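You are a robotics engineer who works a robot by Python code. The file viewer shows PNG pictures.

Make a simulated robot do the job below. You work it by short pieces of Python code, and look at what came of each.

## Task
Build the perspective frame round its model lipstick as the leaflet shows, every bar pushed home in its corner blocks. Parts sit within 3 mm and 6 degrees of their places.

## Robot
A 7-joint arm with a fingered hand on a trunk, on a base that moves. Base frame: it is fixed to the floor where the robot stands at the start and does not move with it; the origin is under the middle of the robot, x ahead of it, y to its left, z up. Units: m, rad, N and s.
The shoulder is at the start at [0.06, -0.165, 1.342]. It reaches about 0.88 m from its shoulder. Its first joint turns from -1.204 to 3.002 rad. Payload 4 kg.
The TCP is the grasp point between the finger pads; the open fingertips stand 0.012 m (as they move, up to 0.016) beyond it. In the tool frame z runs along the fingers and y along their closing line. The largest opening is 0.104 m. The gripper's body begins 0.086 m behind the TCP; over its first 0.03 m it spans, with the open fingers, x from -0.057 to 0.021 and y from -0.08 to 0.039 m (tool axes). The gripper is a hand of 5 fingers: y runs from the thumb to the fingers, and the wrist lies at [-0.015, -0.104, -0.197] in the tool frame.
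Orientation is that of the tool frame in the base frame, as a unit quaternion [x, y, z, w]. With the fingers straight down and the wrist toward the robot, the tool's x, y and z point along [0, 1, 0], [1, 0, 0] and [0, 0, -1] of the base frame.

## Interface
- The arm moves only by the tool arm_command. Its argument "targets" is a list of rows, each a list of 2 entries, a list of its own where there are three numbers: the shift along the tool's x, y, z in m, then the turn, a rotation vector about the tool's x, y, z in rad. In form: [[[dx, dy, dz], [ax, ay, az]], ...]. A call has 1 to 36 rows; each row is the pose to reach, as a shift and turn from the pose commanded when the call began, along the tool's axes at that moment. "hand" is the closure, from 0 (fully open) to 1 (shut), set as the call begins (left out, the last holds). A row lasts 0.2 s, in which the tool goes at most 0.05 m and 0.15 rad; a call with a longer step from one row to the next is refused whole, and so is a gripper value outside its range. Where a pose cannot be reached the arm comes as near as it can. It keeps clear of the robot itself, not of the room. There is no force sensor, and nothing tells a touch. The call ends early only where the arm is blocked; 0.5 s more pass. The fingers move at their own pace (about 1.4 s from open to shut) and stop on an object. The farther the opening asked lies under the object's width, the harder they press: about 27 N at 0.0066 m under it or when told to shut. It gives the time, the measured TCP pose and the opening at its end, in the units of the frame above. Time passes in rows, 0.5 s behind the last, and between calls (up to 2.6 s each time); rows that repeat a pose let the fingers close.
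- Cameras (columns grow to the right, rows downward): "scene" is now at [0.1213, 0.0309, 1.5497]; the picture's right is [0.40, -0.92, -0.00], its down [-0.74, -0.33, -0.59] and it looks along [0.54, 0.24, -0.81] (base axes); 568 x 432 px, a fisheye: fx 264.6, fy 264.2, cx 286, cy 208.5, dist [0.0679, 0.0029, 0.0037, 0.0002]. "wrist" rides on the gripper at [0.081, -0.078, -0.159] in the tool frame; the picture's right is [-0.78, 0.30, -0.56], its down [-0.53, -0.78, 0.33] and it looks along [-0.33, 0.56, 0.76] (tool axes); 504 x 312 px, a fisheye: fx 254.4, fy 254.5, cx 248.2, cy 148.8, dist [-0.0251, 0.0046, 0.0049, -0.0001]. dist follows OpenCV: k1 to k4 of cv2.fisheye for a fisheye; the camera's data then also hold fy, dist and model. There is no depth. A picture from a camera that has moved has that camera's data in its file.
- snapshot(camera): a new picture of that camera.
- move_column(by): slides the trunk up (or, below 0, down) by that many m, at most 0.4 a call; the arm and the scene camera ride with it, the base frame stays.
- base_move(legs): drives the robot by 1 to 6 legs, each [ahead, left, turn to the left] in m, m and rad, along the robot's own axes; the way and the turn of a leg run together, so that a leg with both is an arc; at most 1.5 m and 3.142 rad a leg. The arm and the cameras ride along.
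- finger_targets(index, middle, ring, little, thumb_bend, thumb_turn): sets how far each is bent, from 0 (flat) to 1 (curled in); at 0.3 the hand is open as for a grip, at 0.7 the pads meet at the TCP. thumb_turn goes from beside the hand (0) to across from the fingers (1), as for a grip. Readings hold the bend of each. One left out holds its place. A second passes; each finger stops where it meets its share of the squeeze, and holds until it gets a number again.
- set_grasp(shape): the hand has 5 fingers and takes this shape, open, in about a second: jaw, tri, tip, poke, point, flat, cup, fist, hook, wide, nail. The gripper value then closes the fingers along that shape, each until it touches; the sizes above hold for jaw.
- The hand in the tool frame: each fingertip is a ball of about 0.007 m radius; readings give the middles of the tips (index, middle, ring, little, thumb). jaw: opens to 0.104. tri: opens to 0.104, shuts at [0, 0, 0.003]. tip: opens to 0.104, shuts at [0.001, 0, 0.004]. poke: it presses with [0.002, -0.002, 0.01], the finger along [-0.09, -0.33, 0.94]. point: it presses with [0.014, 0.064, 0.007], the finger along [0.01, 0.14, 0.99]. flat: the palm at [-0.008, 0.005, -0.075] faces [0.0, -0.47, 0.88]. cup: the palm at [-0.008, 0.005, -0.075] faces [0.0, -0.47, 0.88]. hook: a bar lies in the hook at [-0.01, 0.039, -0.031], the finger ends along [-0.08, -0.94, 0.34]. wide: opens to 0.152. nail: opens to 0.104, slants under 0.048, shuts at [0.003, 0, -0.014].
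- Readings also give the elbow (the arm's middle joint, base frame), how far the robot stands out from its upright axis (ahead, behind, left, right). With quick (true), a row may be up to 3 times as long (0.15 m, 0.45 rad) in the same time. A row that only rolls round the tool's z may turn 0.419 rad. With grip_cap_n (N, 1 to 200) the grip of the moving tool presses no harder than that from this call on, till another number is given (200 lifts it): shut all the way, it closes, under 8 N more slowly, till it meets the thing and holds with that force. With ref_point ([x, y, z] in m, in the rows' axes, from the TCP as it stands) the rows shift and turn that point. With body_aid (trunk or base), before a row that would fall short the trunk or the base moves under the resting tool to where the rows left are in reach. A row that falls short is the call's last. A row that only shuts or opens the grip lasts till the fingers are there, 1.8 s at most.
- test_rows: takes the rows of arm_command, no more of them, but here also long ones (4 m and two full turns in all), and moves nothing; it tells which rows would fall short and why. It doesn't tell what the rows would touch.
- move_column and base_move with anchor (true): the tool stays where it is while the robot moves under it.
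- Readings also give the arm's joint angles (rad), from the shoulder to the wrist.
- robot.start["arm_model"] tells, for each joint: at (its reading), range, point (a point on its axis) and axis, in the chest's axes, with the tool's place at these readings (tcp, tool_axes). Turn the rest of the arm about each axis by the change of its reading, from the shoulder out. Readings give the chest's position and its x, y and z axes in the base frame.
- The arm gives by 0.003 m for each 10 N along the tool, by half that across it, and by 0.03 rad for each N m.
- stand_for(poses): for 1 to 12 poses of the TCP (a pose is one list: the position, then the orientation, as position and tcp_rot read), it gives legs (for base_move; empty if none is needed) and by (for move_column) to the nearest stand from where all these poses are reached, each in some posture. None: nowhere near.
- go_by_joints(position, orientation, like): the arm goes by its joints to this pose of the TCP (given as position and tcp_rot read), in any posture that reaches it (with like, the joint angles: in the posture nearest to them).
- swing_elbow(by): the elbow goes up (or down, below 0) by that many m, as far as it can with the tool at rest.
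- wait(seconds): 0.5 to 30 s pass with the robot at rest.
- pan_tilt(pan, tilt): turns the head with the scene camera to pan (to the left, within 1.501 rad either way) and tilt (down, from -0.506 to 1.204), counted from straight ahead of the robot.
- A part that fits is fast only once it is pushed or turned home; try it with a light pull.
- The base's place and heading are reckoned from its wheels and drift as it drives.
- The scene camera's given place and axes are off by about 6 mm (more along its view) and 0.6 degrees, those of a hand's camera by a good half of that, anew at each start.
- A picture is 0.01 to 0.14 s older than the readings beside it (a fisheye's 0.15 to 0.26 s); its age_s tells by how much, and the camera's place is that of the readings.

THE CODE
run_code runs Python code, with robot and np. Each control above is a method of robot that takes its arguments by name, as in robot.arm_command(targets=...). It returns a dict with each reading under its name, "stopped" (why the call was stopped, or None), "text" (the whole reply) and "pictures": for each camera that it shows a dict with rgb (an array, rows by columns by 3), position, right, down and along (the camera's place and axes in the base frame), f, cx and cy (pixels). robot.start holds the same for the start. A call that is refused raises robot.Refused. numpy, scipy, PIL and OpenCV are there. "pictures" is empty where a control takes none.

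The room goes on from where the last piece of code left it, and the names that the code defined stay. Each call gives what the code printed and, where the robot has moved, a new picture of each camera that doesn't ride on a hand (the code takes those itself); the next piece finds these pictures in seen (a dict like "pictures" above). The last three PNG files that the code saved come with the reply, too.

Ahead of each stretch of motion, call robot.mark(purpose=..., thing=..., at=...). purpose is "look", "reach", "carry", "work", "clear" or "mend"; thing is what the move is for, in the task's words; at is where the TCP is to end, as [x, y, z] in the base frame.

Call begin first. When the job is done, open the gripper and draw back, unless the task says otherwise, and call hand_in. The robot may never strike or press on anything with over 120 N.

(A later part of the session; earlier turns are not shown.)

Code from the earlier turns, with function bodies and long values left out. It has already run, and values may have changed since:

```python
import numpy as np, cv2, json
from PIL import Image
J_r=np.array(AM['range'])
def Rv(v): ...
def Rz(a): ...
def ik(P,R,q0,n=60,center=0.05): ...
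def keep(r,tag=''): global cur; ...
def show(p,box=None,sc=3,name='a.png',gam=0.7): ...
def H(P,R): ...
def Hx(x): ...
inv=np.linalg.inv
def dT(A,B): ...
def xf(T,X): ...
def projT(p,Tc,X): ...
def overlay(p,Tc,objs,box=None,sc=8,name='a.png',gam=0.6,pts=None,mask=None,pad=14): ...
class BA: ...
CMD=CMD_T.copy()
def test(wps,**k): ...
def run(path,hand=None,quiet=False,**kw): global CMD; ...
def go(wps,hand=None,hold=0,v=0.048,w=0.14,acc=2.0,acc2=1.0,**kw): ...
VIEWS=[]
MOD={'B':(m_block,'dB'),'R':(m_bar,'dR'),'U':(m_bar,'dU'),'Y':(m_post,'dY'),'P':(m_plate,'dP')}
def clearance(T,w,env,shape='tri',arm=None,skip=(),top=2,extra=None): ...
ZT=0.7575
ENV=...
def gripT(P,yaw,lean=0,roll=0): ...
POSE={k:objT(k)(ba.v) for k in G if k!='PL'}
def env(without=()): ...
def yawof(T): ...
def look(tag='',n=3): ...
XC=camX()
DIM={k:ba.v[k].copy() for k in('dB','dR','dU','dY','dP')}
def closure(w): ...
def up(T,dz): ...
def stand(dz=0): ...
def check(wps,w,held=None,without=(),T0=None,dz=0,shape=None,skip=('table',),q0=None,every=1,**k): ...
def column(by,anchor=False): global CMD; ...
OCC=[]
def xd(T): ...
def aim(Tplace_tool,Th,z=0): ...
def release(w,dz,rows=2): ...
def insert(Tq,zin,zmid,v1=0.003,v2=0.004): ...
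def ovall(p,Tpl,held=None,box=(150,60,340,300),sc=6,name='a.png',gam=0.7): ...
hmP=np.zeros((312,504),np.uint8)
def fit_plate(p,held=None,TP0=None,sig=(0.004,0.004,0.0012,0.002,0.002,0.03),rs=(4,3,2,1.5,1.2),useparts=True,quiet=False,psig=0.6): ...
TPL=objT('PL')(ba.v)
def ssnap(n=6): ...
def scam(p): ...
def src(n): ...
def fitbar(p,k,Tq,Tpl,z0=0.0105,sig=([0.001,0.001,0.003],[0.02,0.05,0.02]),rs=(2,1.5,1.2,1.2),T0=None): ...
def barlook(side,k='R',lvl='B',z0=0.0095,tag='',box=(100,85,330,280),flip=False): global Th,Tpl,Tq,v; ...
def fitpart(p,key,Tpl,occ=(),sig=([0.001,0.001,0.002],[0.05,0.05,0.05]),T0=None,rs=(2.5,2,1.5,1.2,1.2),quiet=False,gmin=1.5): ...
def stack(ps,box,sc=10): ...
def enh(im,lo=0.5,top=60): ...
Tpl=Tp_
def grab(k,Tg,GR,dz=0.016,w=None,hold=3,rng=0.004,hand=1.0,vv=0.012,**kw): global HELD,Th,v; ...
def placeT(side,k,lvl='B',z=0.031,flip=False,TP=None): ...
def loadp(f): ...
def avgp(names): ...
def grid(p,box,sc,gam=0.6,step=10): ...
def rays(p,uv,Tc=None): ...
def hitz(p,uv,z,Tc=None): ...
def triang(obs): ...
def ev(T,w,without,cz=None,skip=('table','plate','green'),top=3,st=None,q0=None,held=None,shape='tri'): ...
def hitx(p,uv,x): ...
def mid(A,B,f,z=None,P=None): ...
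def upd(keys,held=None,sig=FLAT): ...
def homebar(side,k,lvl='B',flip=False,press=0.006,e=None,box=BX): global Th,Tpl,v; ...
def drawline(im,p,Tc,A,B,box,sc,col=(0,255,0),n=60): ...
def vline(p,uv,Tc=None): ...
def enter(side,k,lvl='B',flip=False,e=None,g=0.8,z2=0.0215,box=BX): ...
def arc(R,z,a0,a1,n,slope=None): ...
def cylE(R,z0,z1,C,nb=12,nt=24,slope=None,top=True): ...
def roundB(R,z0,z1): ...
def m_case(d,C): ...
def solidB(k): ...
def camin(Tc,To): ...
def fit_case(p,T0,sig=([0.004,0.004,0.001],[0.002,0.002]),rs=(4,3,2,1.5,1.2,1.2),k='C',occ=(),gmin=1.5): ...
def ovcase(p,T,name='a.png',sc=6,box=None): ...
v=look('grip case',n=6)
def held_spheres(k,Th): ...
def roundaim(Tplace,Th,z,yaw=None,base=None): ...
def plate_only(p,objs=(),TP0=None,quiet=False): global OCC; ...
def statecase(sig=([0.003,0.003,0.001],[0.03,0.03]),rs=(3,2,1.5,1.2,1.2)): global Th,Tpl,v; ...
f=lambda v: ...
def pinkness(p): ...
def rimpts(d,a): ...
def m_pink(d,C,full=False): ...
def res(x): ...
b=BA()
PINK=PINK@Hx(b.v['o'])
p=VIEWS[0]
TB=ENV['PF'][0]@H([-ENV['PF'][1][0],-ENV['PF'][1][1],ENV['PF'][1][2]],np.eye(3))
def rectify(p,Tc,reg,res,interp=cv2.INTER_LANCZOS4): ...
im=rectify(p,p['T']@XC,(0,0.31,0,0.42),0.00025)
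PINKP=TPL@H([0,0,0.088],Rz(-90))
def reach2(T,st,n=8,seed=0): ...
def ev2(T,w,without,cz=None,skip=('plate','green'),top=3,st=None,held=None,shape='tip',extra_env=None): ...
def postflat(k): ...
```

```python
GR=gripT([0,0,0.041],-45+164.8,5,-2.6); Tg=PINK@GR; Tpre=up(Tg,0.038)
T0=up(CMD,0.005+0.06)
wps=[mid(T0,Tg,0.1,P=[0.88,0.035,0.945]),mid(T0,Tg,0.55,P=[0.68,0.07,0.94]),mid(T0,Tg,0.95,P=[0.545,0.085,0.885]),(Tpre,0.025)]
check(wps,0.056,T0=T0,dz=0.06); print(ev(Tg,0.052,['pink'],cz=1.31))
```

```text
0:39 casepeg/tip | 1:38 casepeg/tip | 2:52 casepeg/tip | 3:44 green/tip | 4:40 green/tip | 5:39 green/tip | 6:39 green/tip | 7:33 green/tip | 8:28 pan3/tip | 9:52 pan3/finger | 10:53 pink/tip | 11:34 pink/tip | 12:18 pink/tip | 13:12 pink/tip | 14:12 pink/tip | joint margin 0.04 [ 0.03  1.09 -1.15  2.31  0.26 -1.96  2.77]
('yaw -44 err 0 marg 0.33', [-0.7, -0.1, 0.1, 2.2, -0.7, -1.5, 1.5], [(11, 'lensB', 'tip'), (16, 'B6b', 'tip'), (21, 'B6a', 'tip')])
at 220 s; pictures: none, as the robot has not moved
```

```python
robot.mark(purpose='clear',thing='lipstick case',at=up(CMD,0.065)[:3,3].tolist())
release(0.056,0.005)
column(0.06)
v=look('case free',n=6); Tpl=fit_plate(v,None); Tc_=fit_case(v,Tpl,sig=([0.001,0.001,0.0002],[0.003,0.003])); print(xd(inv(Tpl)@Tc_)); ovcase(v,Tc_); vC4=v
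test(wps+[(Tg,0.012)])
```

```text
t 220.7 P [0.9576, 0.019, 0.8582] yaw 15.1 z [ 0.016  0.081 -0.997] w 0.0544 q [-0.024, 1.497, -0.52, 1.239, 1.532, -0.349, 0.321] elb [0.5958, -0.133, 1.2176] chest z 1.2505  
   meas-cmd mm [-2.8  0.5  0.7] deg [-0.36  0.06  0.05]
t 222.0 P [0.9583, 0.0179, 0.9172] yaw 15.2 z [ 0.014  0.085 -0.996] w 0.0563 q [-0.024, 1.492, -0.517, 1.237, 1.527, -0.351, 0.323] elb [0.5956, -0.1371, 1.2725] chest z 1.3103  
   meas-cmd mm [-2.1 -0.6 -0.3] deg [-0.13  0.17  0.21] chest dz 0.0598 [0.499, 0.24, 0.24, 0.719]
Traceback (most recent call last):
  File "code162", line 4, in <module>
    v=look('case free',n=6); Tpl=fit_plate(v,None); Tc_=fit_case(v,Tpl,sig=([0.001,0.001,0.0002],[0.003,0.003])); print(xd(inv(Tpl)@Tc_)); ovcase(v,Tc_); vC4=v
                                 ~~~~~~~~~^^^^^^^^
ValueError: too many values to unpack (expected 2)
at 222 s; pictures: scene
```

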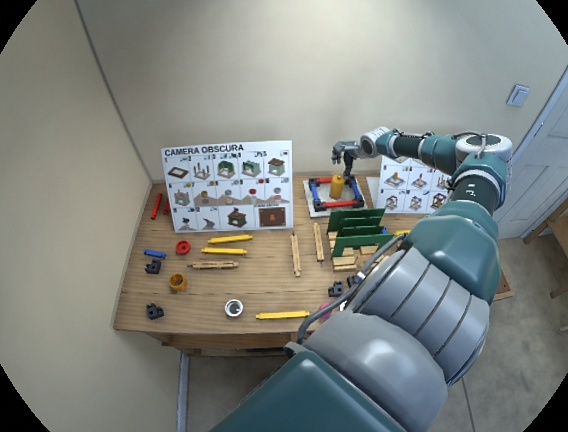

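```python
OCC[:]=[(np.eye(4),solidB('C'))]
Tpl=fit_plate(v,None); Tc_=fit_case(v,Tpl,sig=([0.001,0.001,0.0002],[0.003,0.003])); print(xd(inv(Tpl)@Tc_)); ovcase(v,Tc_); vC4=v
ovall(v,Tpl,None,box=(90,110,290,312),sc=6,name='b.png')
test(wps+[(Tg,0.012)])
```

```text
plate moved mm [ 0.3  0.  -0.4] deg [ 0.05 -0.01  0.16] sd [0.07 0.05 0.17] tex 191 0.11 [(308, 308, 0.17), (155, 162, 0.26), (42, 53, 0.25), (182, 186, 0.22), (169, 179, 0.29), (163, 193, 0.31), (229, 229, 0.26), (143, 143, 0.41), (49, 49, 0.51)]
case moved [-0.06 -0.01  0.11  0.28  0.39 -0.  ] sd [0.17 0.16 0.18] [0.11 0.11] [(153, 153, 0.26)]
[-0.06 -0.01  0.11  0.28  0.39 -0.  ]
18 rows: ok
at 222 s; pictures: scene, a.png, b.png
```

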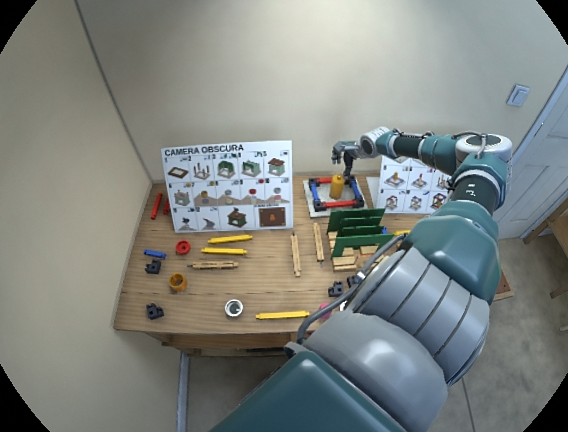

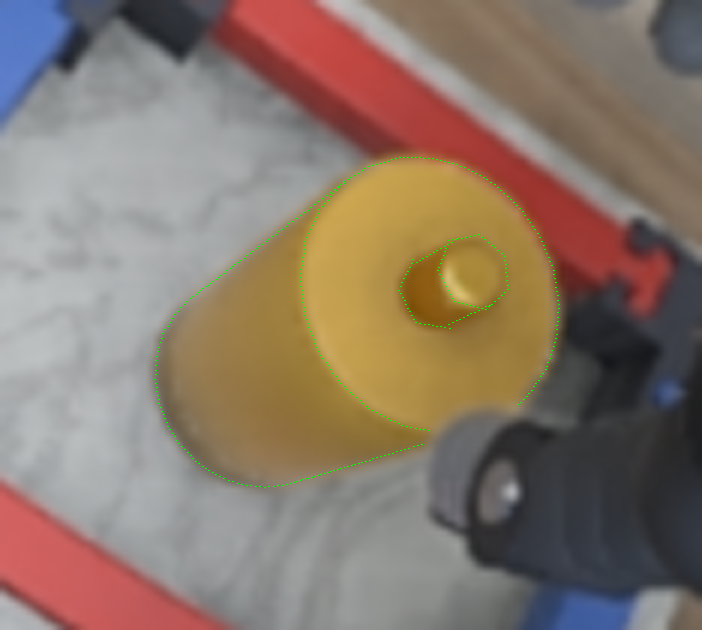

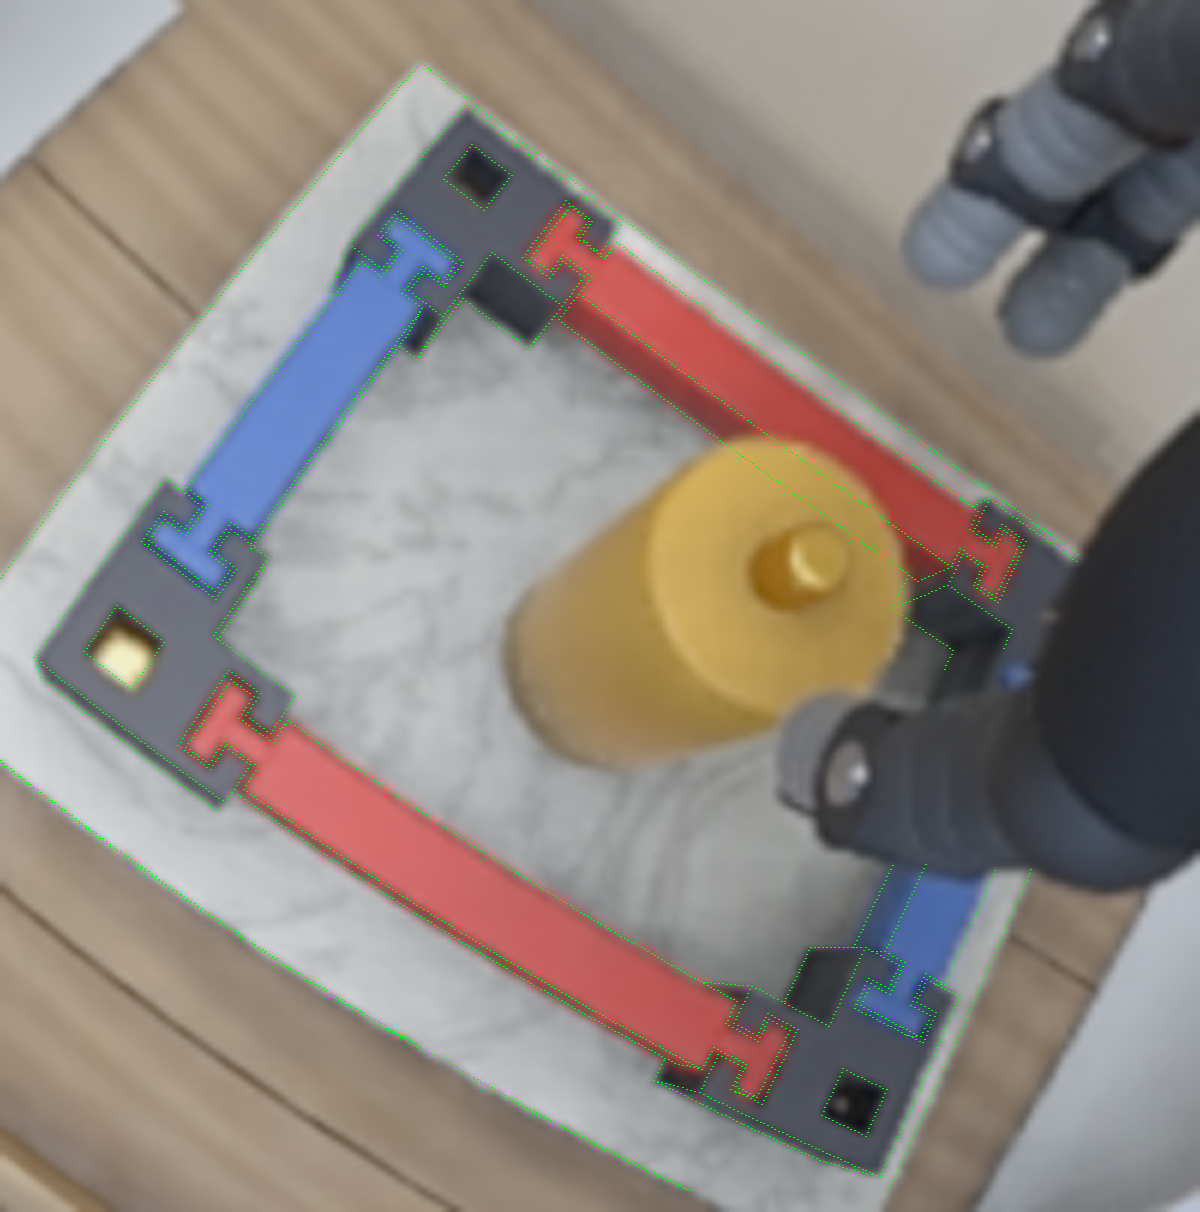

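```python
def fit_pink(p,T0,sig=([0.004,0.004,0.0007],[0.002,0.002,0.1]),rs=(4,3,2,1.5,1.2,1.2),full=True,gmin=2.5):
    b=BA(); b.add('o',np.zeros(6),np.r_[sig[0],sig[1]]); C=camin(XC,T0)
    f=lambda v:H(T0[:3,3]+T0[:3,:3]@v['o'][:3],T0[:3,:3]@Rv(v['o'][3:]))
    b.edge(p,['o'],lambda v:XC,f,lambda v:m_pink(DIM['dL'],C,full),mask=hmP,gmin=gmin); b.solve(rs); T=f(b.v)
    print('pink moved',xd(inv(T0)@T),'sd',(b.sd('o')[:3]*1000).round(2),np.degrees(b.sd('o')[3:]).round(2),b.stats()); return T
def ovpink(p,T,name='a.png',sc=8,full=True,more=()): return overlay(p,XC,[(T,*m_pink(DIM['dL'],camin(XC,T),full))]+list(more),sc=sc,name=name,pad=25,mask=hmP,gam=0.9)
robot.mark(purpose='reach',thing='pink lipstick tip',at=Tg[:3,3].tolist())
go(wps,hand=closure(0.051),hold=1)
v=look('pre pink',n=5); Tp=fit_pink(v,inv(v['T'])@PINK); Tg=CMD@Tp@GR; print(dT(Tg,CMD).round(1)); ovpink(v,Tp); show(v,name='b.png',sc=3); vP1=v; test([(Tg,0.012)])
```

```text
t 226.2 P [0.5179, 0.0871, 0.8367] yaw -44.7 z [-0.03  -0.095 -0.995] w 0.0506 q [0.098, 1.101, -1.225, 2.306, 0.284, -1.958, 2.8] elb [0.5715, -0.0993, 1.1415] chest z 1.3106  
   meas-cmd mm [-2.1  0.9 -0.4] deg [-0.05  0.03  0.1 ]
pink moved [ 0.79  0.7   0.3  -0.01  0.02 -3.58] sd [0.12 0.31 0.53] [0.11 0.11 1.07] [(75, 88, 0.2)]
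[  1.   -1.3 -37.    0.1  -0.1  -3.7]
7 rows: ok
at 226 s; pictures: scene, a.png, b.png
```

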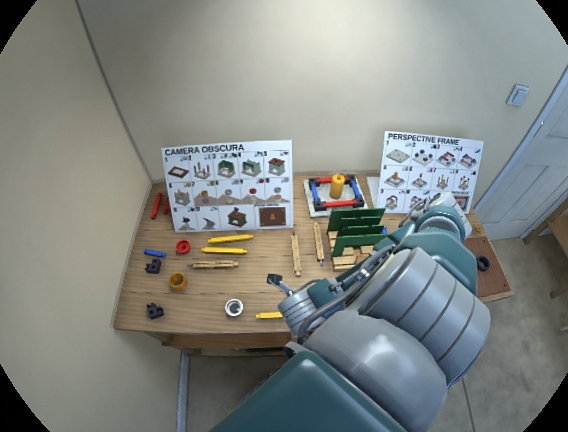

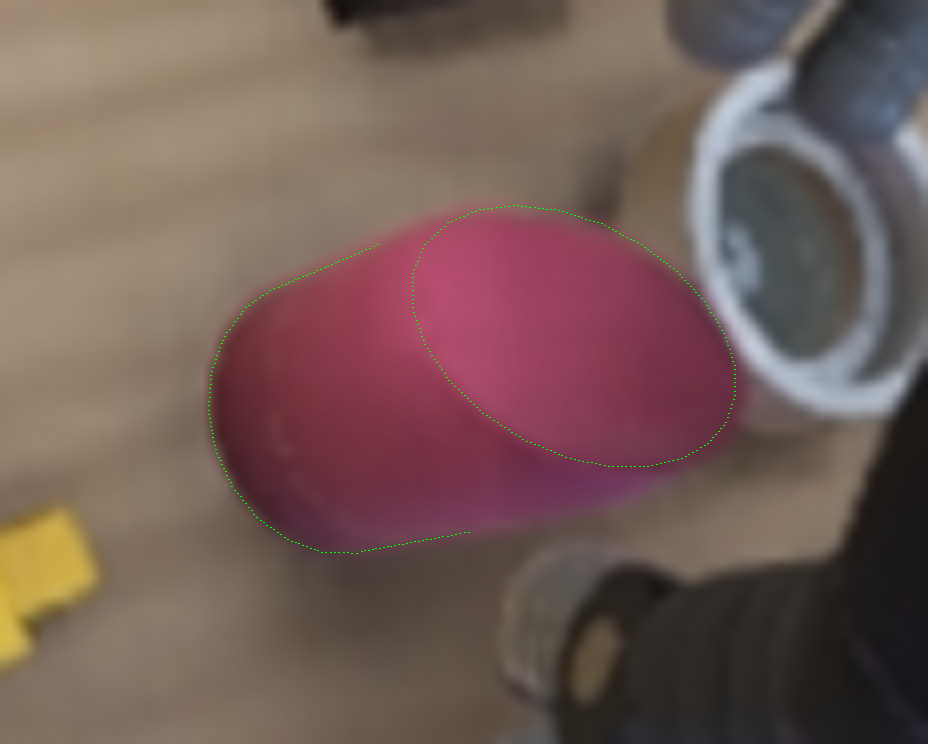

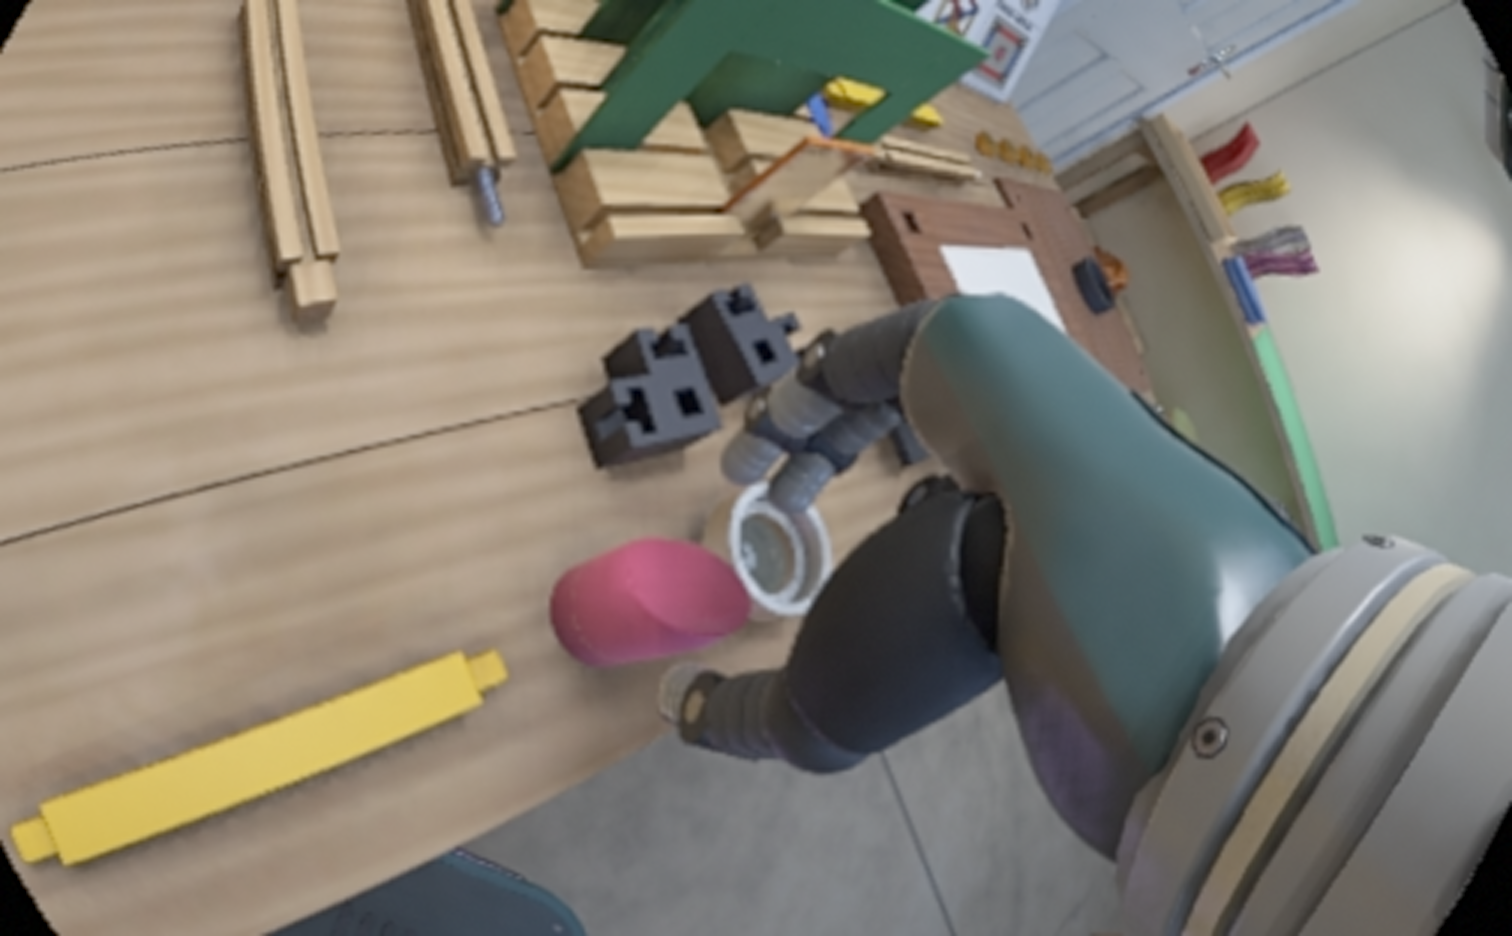

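```python
YB=-3.6  # the single view's reading minus the many views' yaw
Tg=H(Tg[:3,3],CMD[:3,:3]); GRa=inv(CMD@Tp)@Tg
go([(up(Tg,0.02),0.012),(Tg,0.012)],acc=1,acc2=1)
run([CMD]*3,hand=closure(0.028)); print(cur['fingertips'])
v=look('grip pink',n=6); vP2=v; Th=fit_pink(v,inv(GRa),sig=([0.003,0.003,0.001],[0.02,0.02,0.1])); ovpink(v,Th); HELD='L'
```

```text
t 227.7 P [0.5188, 0.0857, 0.7989] yaw -44.7 z [-0.032 -0.095 -0.995] w 0.0506 q [0.099, 1.052, -1.271, 2.183, 0.248, -1.88, 2.805] elb [0.566, -0.0906, 1.1302] chest z 1.3116  
   meas-cmd mm [-2.2  0.7 -1.2] deg [-0.1   0.14  0.09]
t 229.4 P [0.5186, 0.0855, 0.7993] yaw -44.7 z [-0.032 -0.095 -0.995] w 0.0296 q [0.099, 1.052, -1.271, 2.185, 0.248, -1.881, 2.805] elb [0.566, -0.0906, 1.1302] chest z 1.3116  
   meas-cmd mm [-2.4  0.5 -0.8] deg [-0.1   0.14  0.09]
[[0.009, 0.0234, 0.0036], [-0.0089, 0.0222, 0.003], [-0.0248, -0.0074, -0.0626], [-0.0363, -0.0068, -0.0691], [-0.0003, -0.0216, 0.0017]]
pink moved [-1.71  2.15 -0.01 -0.65  0.53  2.26] sd [0.14 0.41 0.73] [0.42 0.33 1.32] [(78, 86, 0.17)]
at 229 s; pictures: scene, a.png
```

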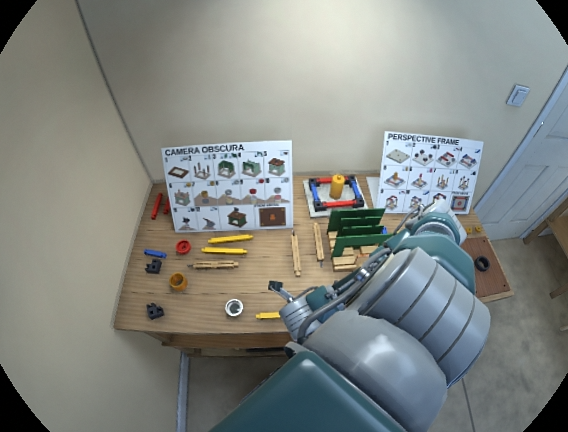

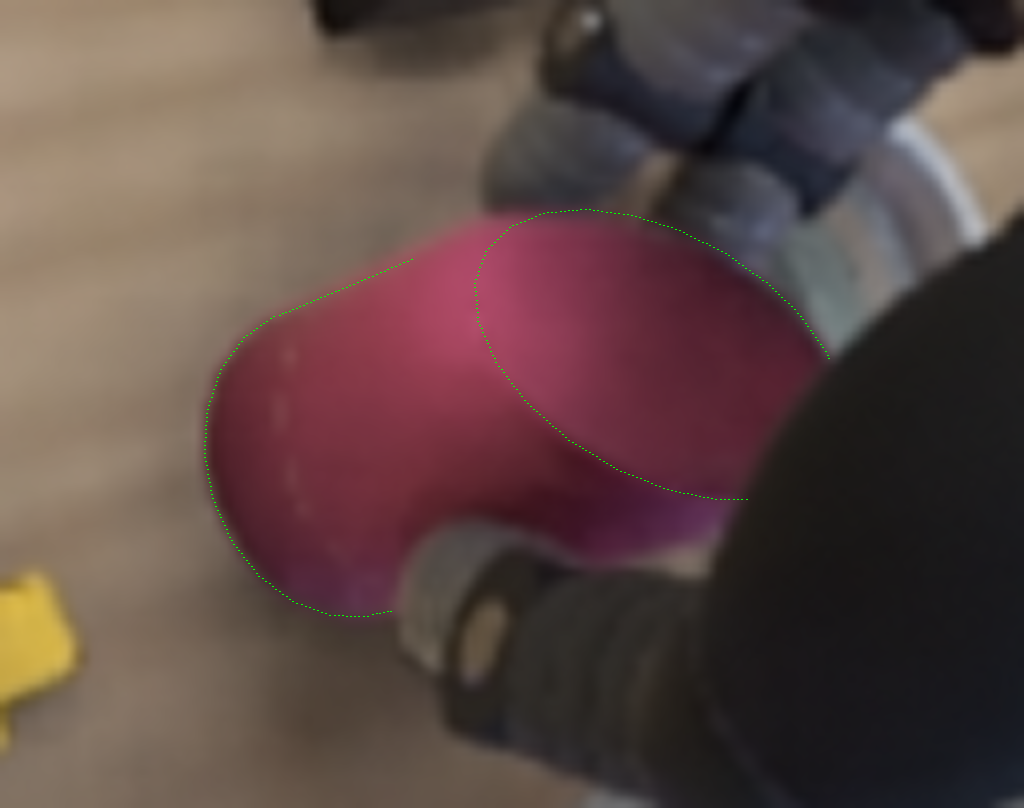

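```python
MOD['L']=(lambda d:(np.zeros((0,2,3)),solidB('L')),'dL'); ENVP=ENV.pop('pink')
LP=H([0,0,0.0878],Rz(-90-1.2))
Thov=TPL@LP@H([0,0,0.024],np.eye(3))@inv(Th); print(xd(Thov),yawof(Thov))
wps=[(up(CMD,0.04),0.03),mid(CMD,Thov,0.15,P=[0.57,0.085,0.92]),mid(CMD,Thov,0.5,P=[0.69,0.075,0.965]),mid(CMD,Thov,0.9,P=[0.88,0.035,0.965]),up(Thov,0.022),(Thov,0.02)]
check(wps,0.03,held=('L',Th))
def statepink(sig=([0.002,0.002,0.0007],[0.03,0.03,0.04]),rs=(3,2,1.5,1.2,1.2)):
    global v,Th,Tpl,Tcase
    v=look('pink',n=6); Th=fit_pink(v,Th,sig=sig,rs=rs); Tpl=fit_plate(v,('L',Th))
    Tcase=fit_case(v,Tpl,sig=([0.0005,0.0005,0.0002],[0.003,0.003]),rs=(2,1.5,1.2,1.2),occ=[(Th,solidB('L'))]); print('   tip in the case top frame',xd(inv(Tcase@LP)@Th))
    ovpink(v,Th,more=[(Tcase,*m_case(DIM['dC'],camin(XC,Tcase)))]); return xd(inv(Tcase@LP)@Th)
if test(wps):
    robot.mark(purpose='carry',thing='pink tip onto the lipstick case',at=up(Thov,-0.024)[:3,3].tolist())
    go(wps,hold=1); e=statepink(); print(cur['fingertips']); show(v,name='b.png',sc=3)
```

```text
[ 9.5608e+02  1.6120e+01  9.2885e+02  7.6500e+01  1.5566e+02 -7.0000e-02] 37.80086582383632
0:17 lensB/tip | 1:21 lensB/held | 2:37 lensB/held | 3:63 B6b/held | 4:75 pan3/finger | 5:66 pan3/tip !4 | 6:43 pan3/held | 7:30 green/held | 8:31 green/held | 9:32 green/held | 10:33 green/held | 11:55 green/held | 12:65 casepeg/held | 13:35 casepeg/held | 14:19 casepeg/held | 15:10 casepeg/held | 16:8 casepeg/held | joint margin 0.02 [-0.94  1.86 -0.12  1.21  0.55  0.22  1.38]
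17 rows: ok
t 234.5 P [0.9528, 0.0173, 0.9274] yaw 37.6 z [ 0.099 -0.056 -0.993] w 0.0289 q [-0.888, 1.866, -0.159, 1.241, 0.592, 0.201, 1.335] elb [0.6356, -0.0799, 1.3574] chest z 1.3114  
   meas-cmd mm [-3.3  1.2 -1.5] deg [-0.25  0.14 -0.24]
pink moved [-0.74 -0.93 -0.14  0.59  0.18 -1.24] sd [0.16 0.33 0.57] [0.37 0.36 1.13] [(76, 88, 0.17)]
plate moved mm [-1.6  1.1 -0.9] deg [0.02 0.05 0.  ] sd [0.08 0.04 0.17] tex 202 0.11 [(281, 281, 0.16), (147, 151, 0.22), (54, 58, 0.31), (183, 192, 0.2), (175, 182, 0.24), (76, 80, 0.48), (231, 233, 0.16), (129, 131, 0.39), (118, 118, 0.44)]
case moved [-0.22  0.02  0.05 -0.07  0.18 -0.  ] sd [0.17 0.14 0.2 ] [0.12 0.11] [(103, 108, 0.29)]
   tip in the case top frame [-7.000e-02 -2.940e+00  2.299e+01  6.900e-01 -1.000e-02 -1.480e+00]
[[0.0083, 0.0231, 0.0042], [-0.0087, 0.0219, 0.0041], [-0.0254, -0.0056, -0.0649], [-0.0373, -0.0055, -0.0702], [0.0001, -0.0214, 0.0029]]
at 234 s; pictures: scene, a.png, b.png
```

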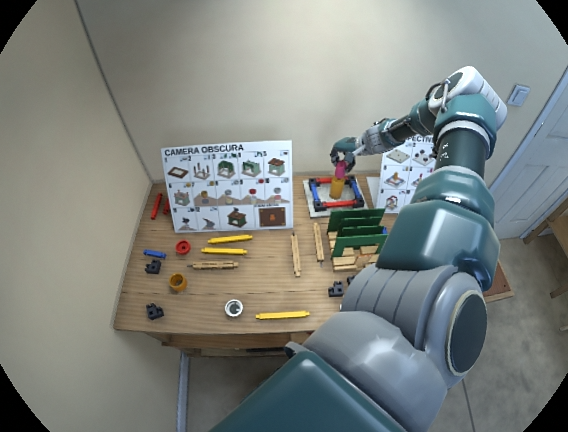

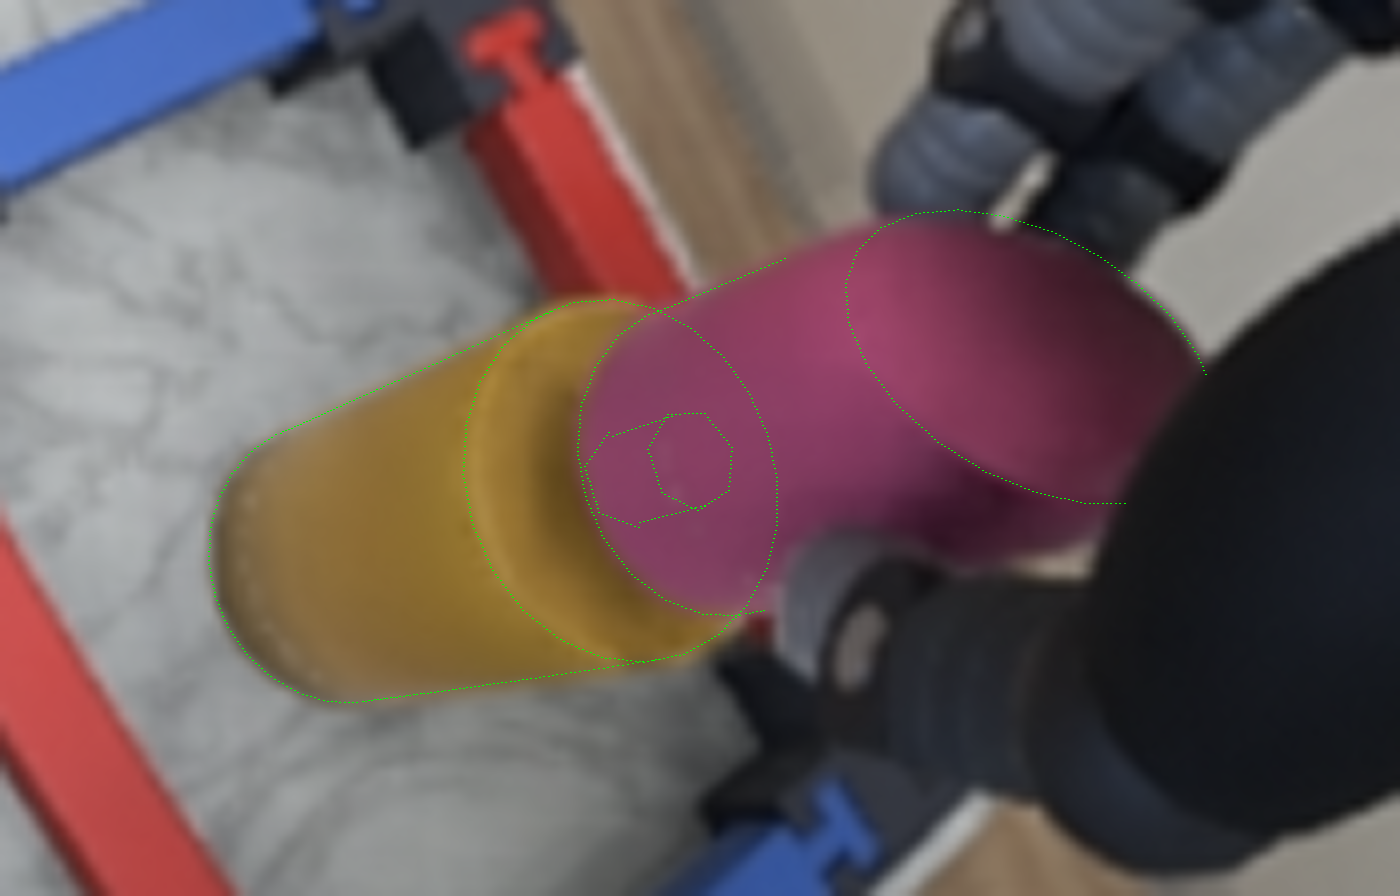

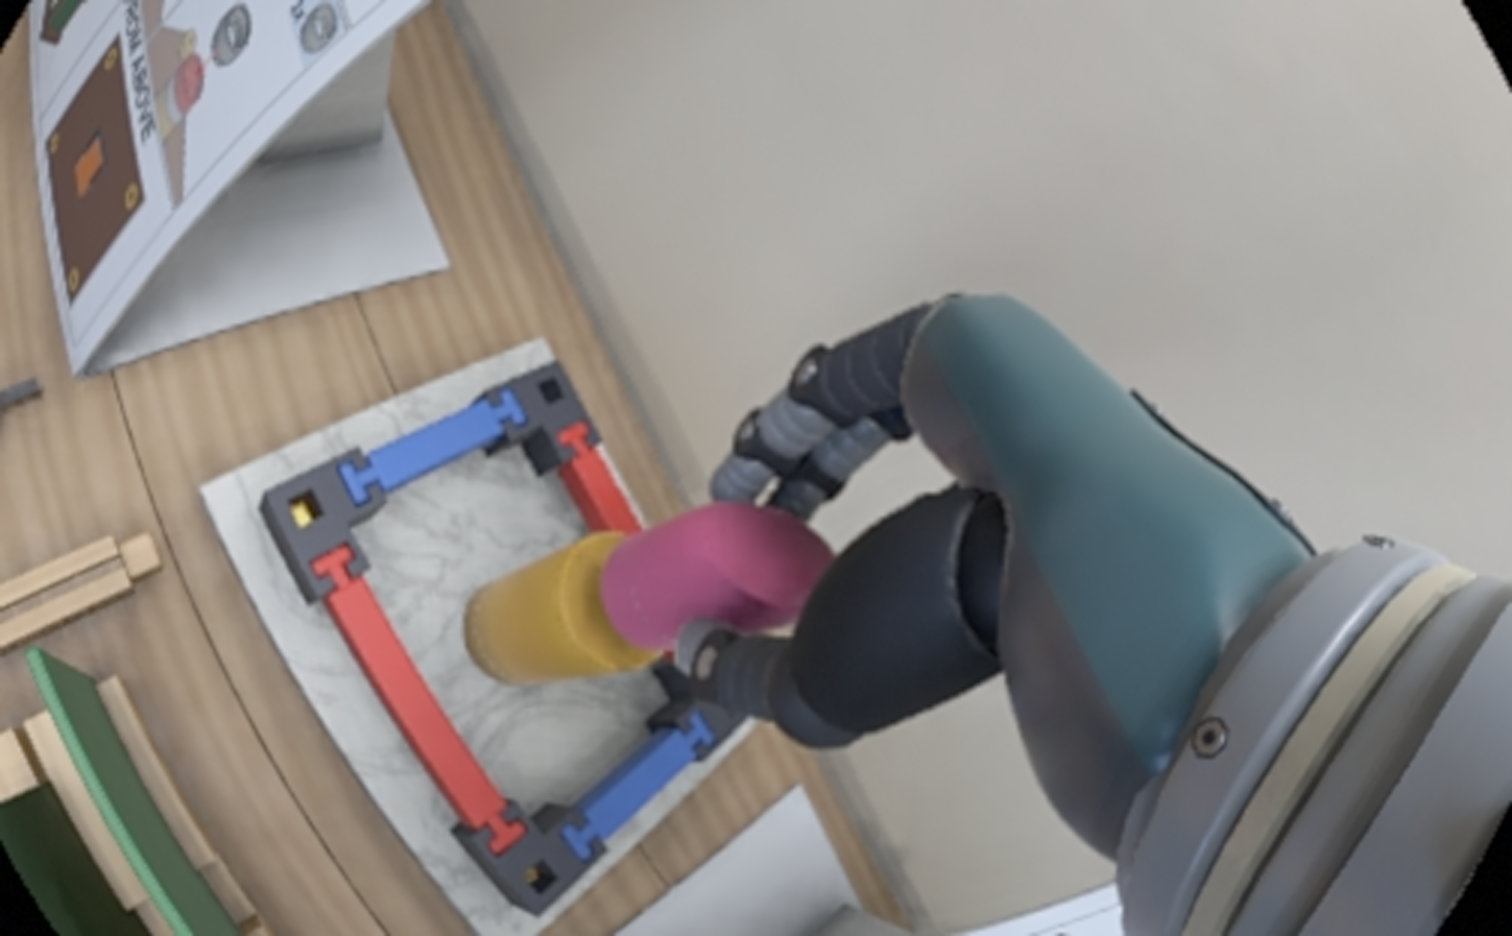

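```python
LP=H([0,0,0.0878],Rz(-90-2.0))
go([aim(Tcase@LP,Th,0.0165)],v=0.004,w=0.02,acc=0.5,acc2=0.5,hold=1)
e=statepink(sig=([0.001,0.001,0.0004],[0.01,0.01,0.01]))
```

```text
t 235.8 P [0.958, 0.0161, 0.9225] yaw 38.5 z [ 0.092 -0.053 -0.994] w 0.0307 q [-0.983, 1.88, -0.099, 1.194, 0.597, 0.243, 1.349] elb [0.642, -0.0698, 1.3538] chest z 1.3114  
   meas-cmd mm [-1.5 -0.3  0.1] deg [-0.14 -0.06  0.  ]
pink moved [ 0.77 -0.55 -0.01  0.03 -0.07  0.  ] sd [0.14 0.22 0.32] [0.25 0.29 0.5 ] [(79, 89, 0.22)]
plate moved mm [ 0.8  0.6 -0.5] deg [0.06 0.03 0.09] sd [0.08 0.04 0.16] tex 207 0.12 [(280, 280, 0.11), (146, 153, 0.23), (50, 53, 0.36), (183, 196, 0.21), (178, 185, 0.22), (76, 80, 0.46), (236, 236, 0.16), (134, 137, 0.39), (121, 121, 0.45)]
case moved [-0.33  0.06  0.08  0.04  0.24 -0.  ] sd [0.16 0.14 0.2 ] [0.11 0.11] [(101, 107, 0.25)]
   tip in the case top frame [ 0.77 -1.05 17.42  0.22 -0.13  0.14]
at 236 s; pictures: scene, a.png
```

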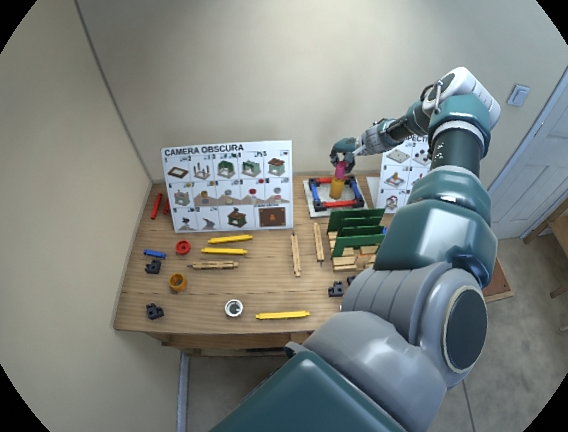

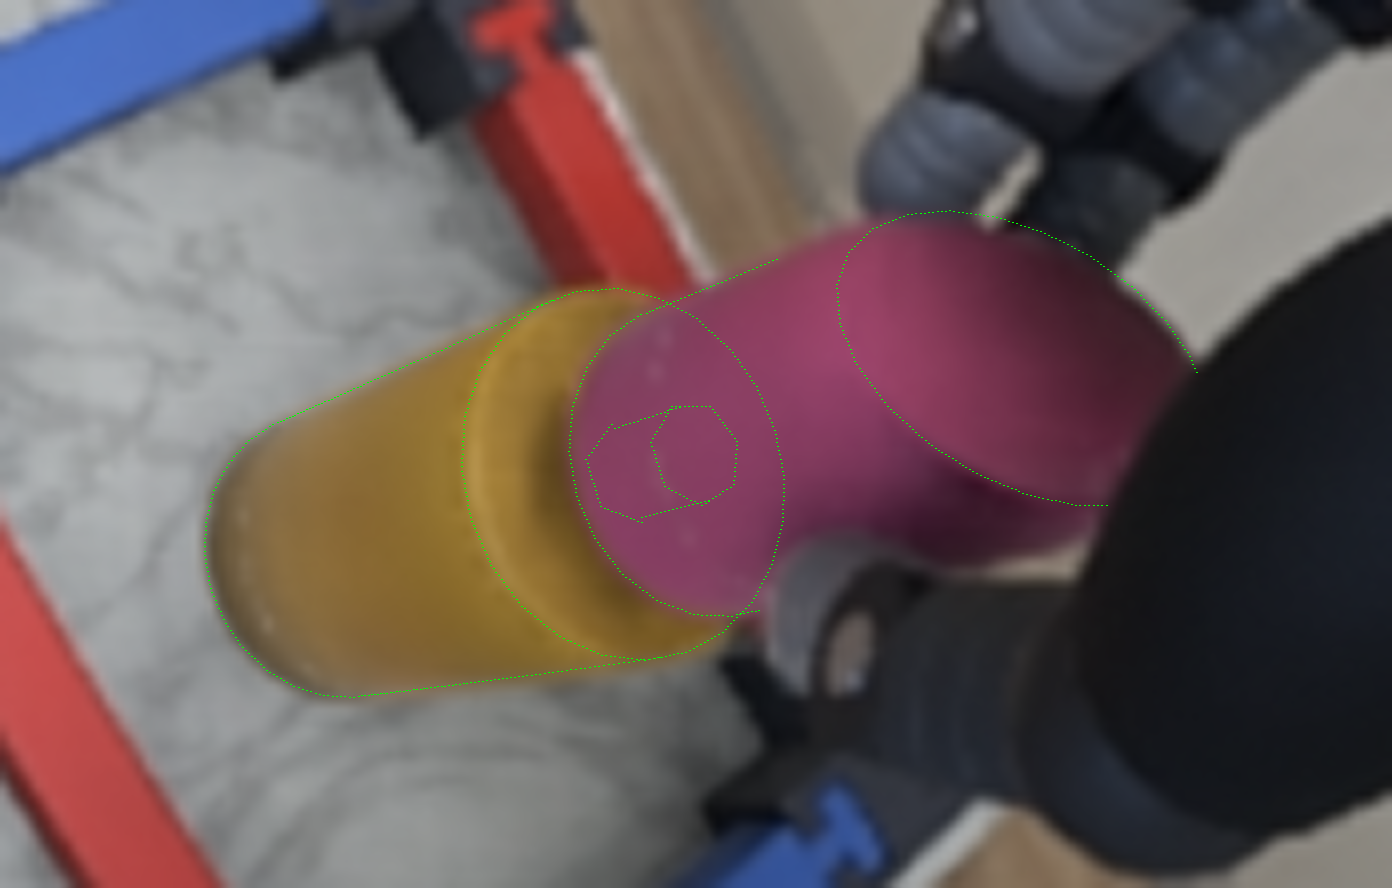

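```python
robot.mark(purpose='work',thing='press the pink tip onto the case',at=aim(Tcase@LP,Th,0)[:3,3].tolist())
insert(Tcase@LP,0.0152,0.009,v1=0.002,v2=0.003)
e=statepink(sig=([0.001,0.001,0.0006],[0.02,0.02,0.01]))
```

```text
t 237.5 P [0.9584, 0.0182, 0.9146] yaw 38.5 z [ 0.092 -0.053 -0.994] w 0.0296 q [-1.059, 1.876, -0.026, 1.173, 0.606, 0.243, 1.337] elb [0.6432, -0.0683, 1.3444] chest z 1.3114  
   meas-cmd mm [-2.2  0.9  0.6] deg [-0.24 -0.29  0.15]
pink moved [-0.01  0.13  0.17  0.09 -0.38  0.03] sd [0.13 0.26 0.41] [0.31 0.35 0.51] [(77, 88, 0.15)]
plate moved mm [ 0.2  0.6 -0.4] deg [ 0.07 -0.02  0.05] sd [0.07 0.04 0.15] tex 215 0.11 [(282, 282, 0.14), (155, 160, 0.17), (46, 51, 0.34), (190, 203, 0.21), (172, 183, 0.2), (77, 78, 0.48), (241, 243, 0.2), (137, 139, 0.39), (126, 126, 0.42)]
case moved [-0.18  0.02  0.05  0.    0.17 -0.  ] sd [0.15 0.14 0.2 ] [0.13 0.14] [(104, 110, 0.4)]
   tip in the case top frame [-0.57  0.38  9.2   0.2  -0.46  0.17]
at 238 s; pictures: scene, a.png
```

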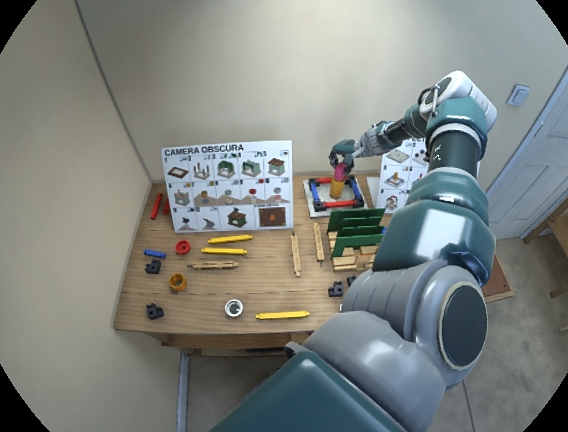

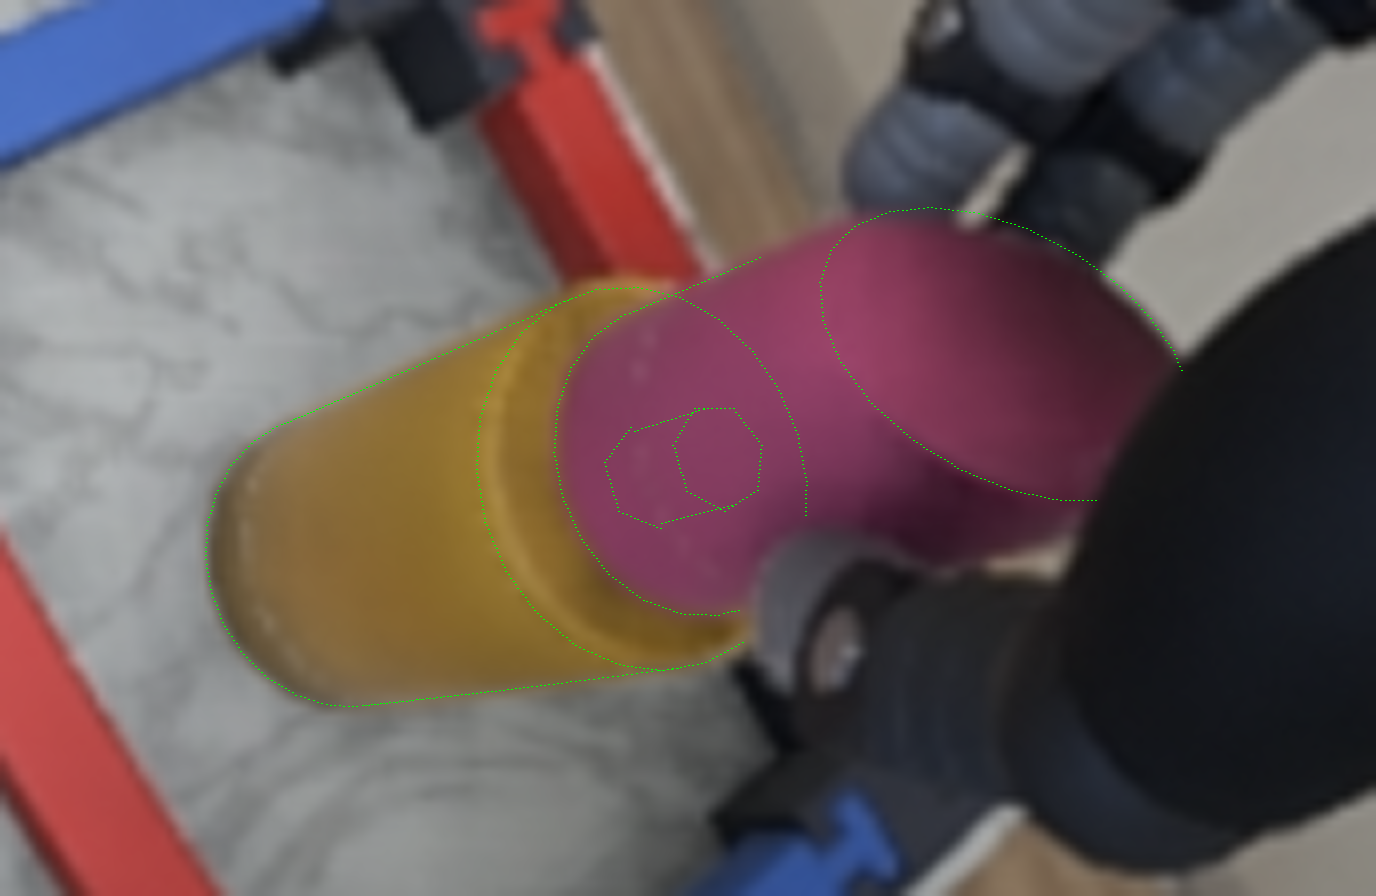

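```python
import inspect
wp=[up(CMD,-0.013)]
if test(wp,v=0.004):
    robot.mark(purpose='work',thing='press the pink tip home on the case',at=wp[0][:3,3].tolist())
    go(wp,v=0.004,w=0.02,acc=0.5,acc2=0.5,hold=1)
    e=statepink()
```

```text
7 rows: would fall short: row 5, 6, 7 (row 5: joint 1 at its end (1 is at the shoulder); short by 0.003 m and 0.0 rad; another posture of the arm reaches the last pose; with body_aid the robot looks for a place from which the rows are in reach)
fingertips at the last pose, as now bent (base frame): [[0.971, 0.038, 0.897], [0.982, 0.024, 0.899], [0.964, -0.002, 0.967], [0.97, -0.012, 0.974], [0.941, 0.003, 0.897]]
at 238 s; pictures: scene
```

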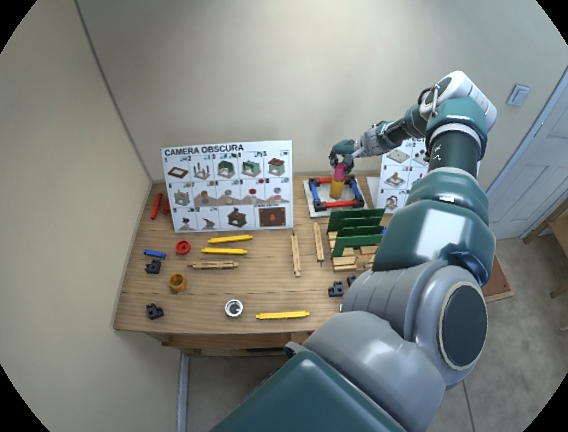

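```python
robot.mark(purpose='work',thing='press the pink tip home on the case',at=up(CMD,-0.0125)[:3,3].tolist())
column(-0.0125)
e=statepink()
```

```text
t 238.4 P [0.9581, 0.019, 0.9026] yaw 38.4 z [ 0.083 -0.053 -0.995] w 0.0307 q [-1.093, 1.887, -0.012, 1.155, 0.613, 0.26, 1.349] elb [0.6455, -0.0632, 1.3344] chest z 1.3028  
   meas-cmd mm [-2.5  1.7  1.1] deg [-0.25  0.22  0.13] chest dz -0.0086 [0.501, 0.24, 0.24, 0.706]
pink moved [ 0.62  1.5   0.65 -0.83  0.67  1.55] sd [0.14 0.35 0.58] [0.4  0.41 1.14] [(73, 83, 0.19)]
plate moved mm [-0.9  1.8 -0.3] deg [0.04 0.22 0.1 ] sd [0.07 0.04 0.15] tex 213 0.15 [(283, 285, 0.17), (157, 167, 0.2), (33, 35, 0.42), (200, 212, 0.26), (172, 181, 0.25), (81, 83, 0.58), (249, 249, 0.18), (140, 146, 0.42), (124, 125, 0.42)]
case moved [-0.07  0.25  0.12 -0.09  0.3  -0.  ] sd [0.15 0.13 0.2 ] [0.11 0.12] [(117, 120, 0.37)]
   tip in the case top frame [ 0.55  2.11 -1.5  -0.77  0.42  1.71]
at 238 s; pictures: scene, a.png
```

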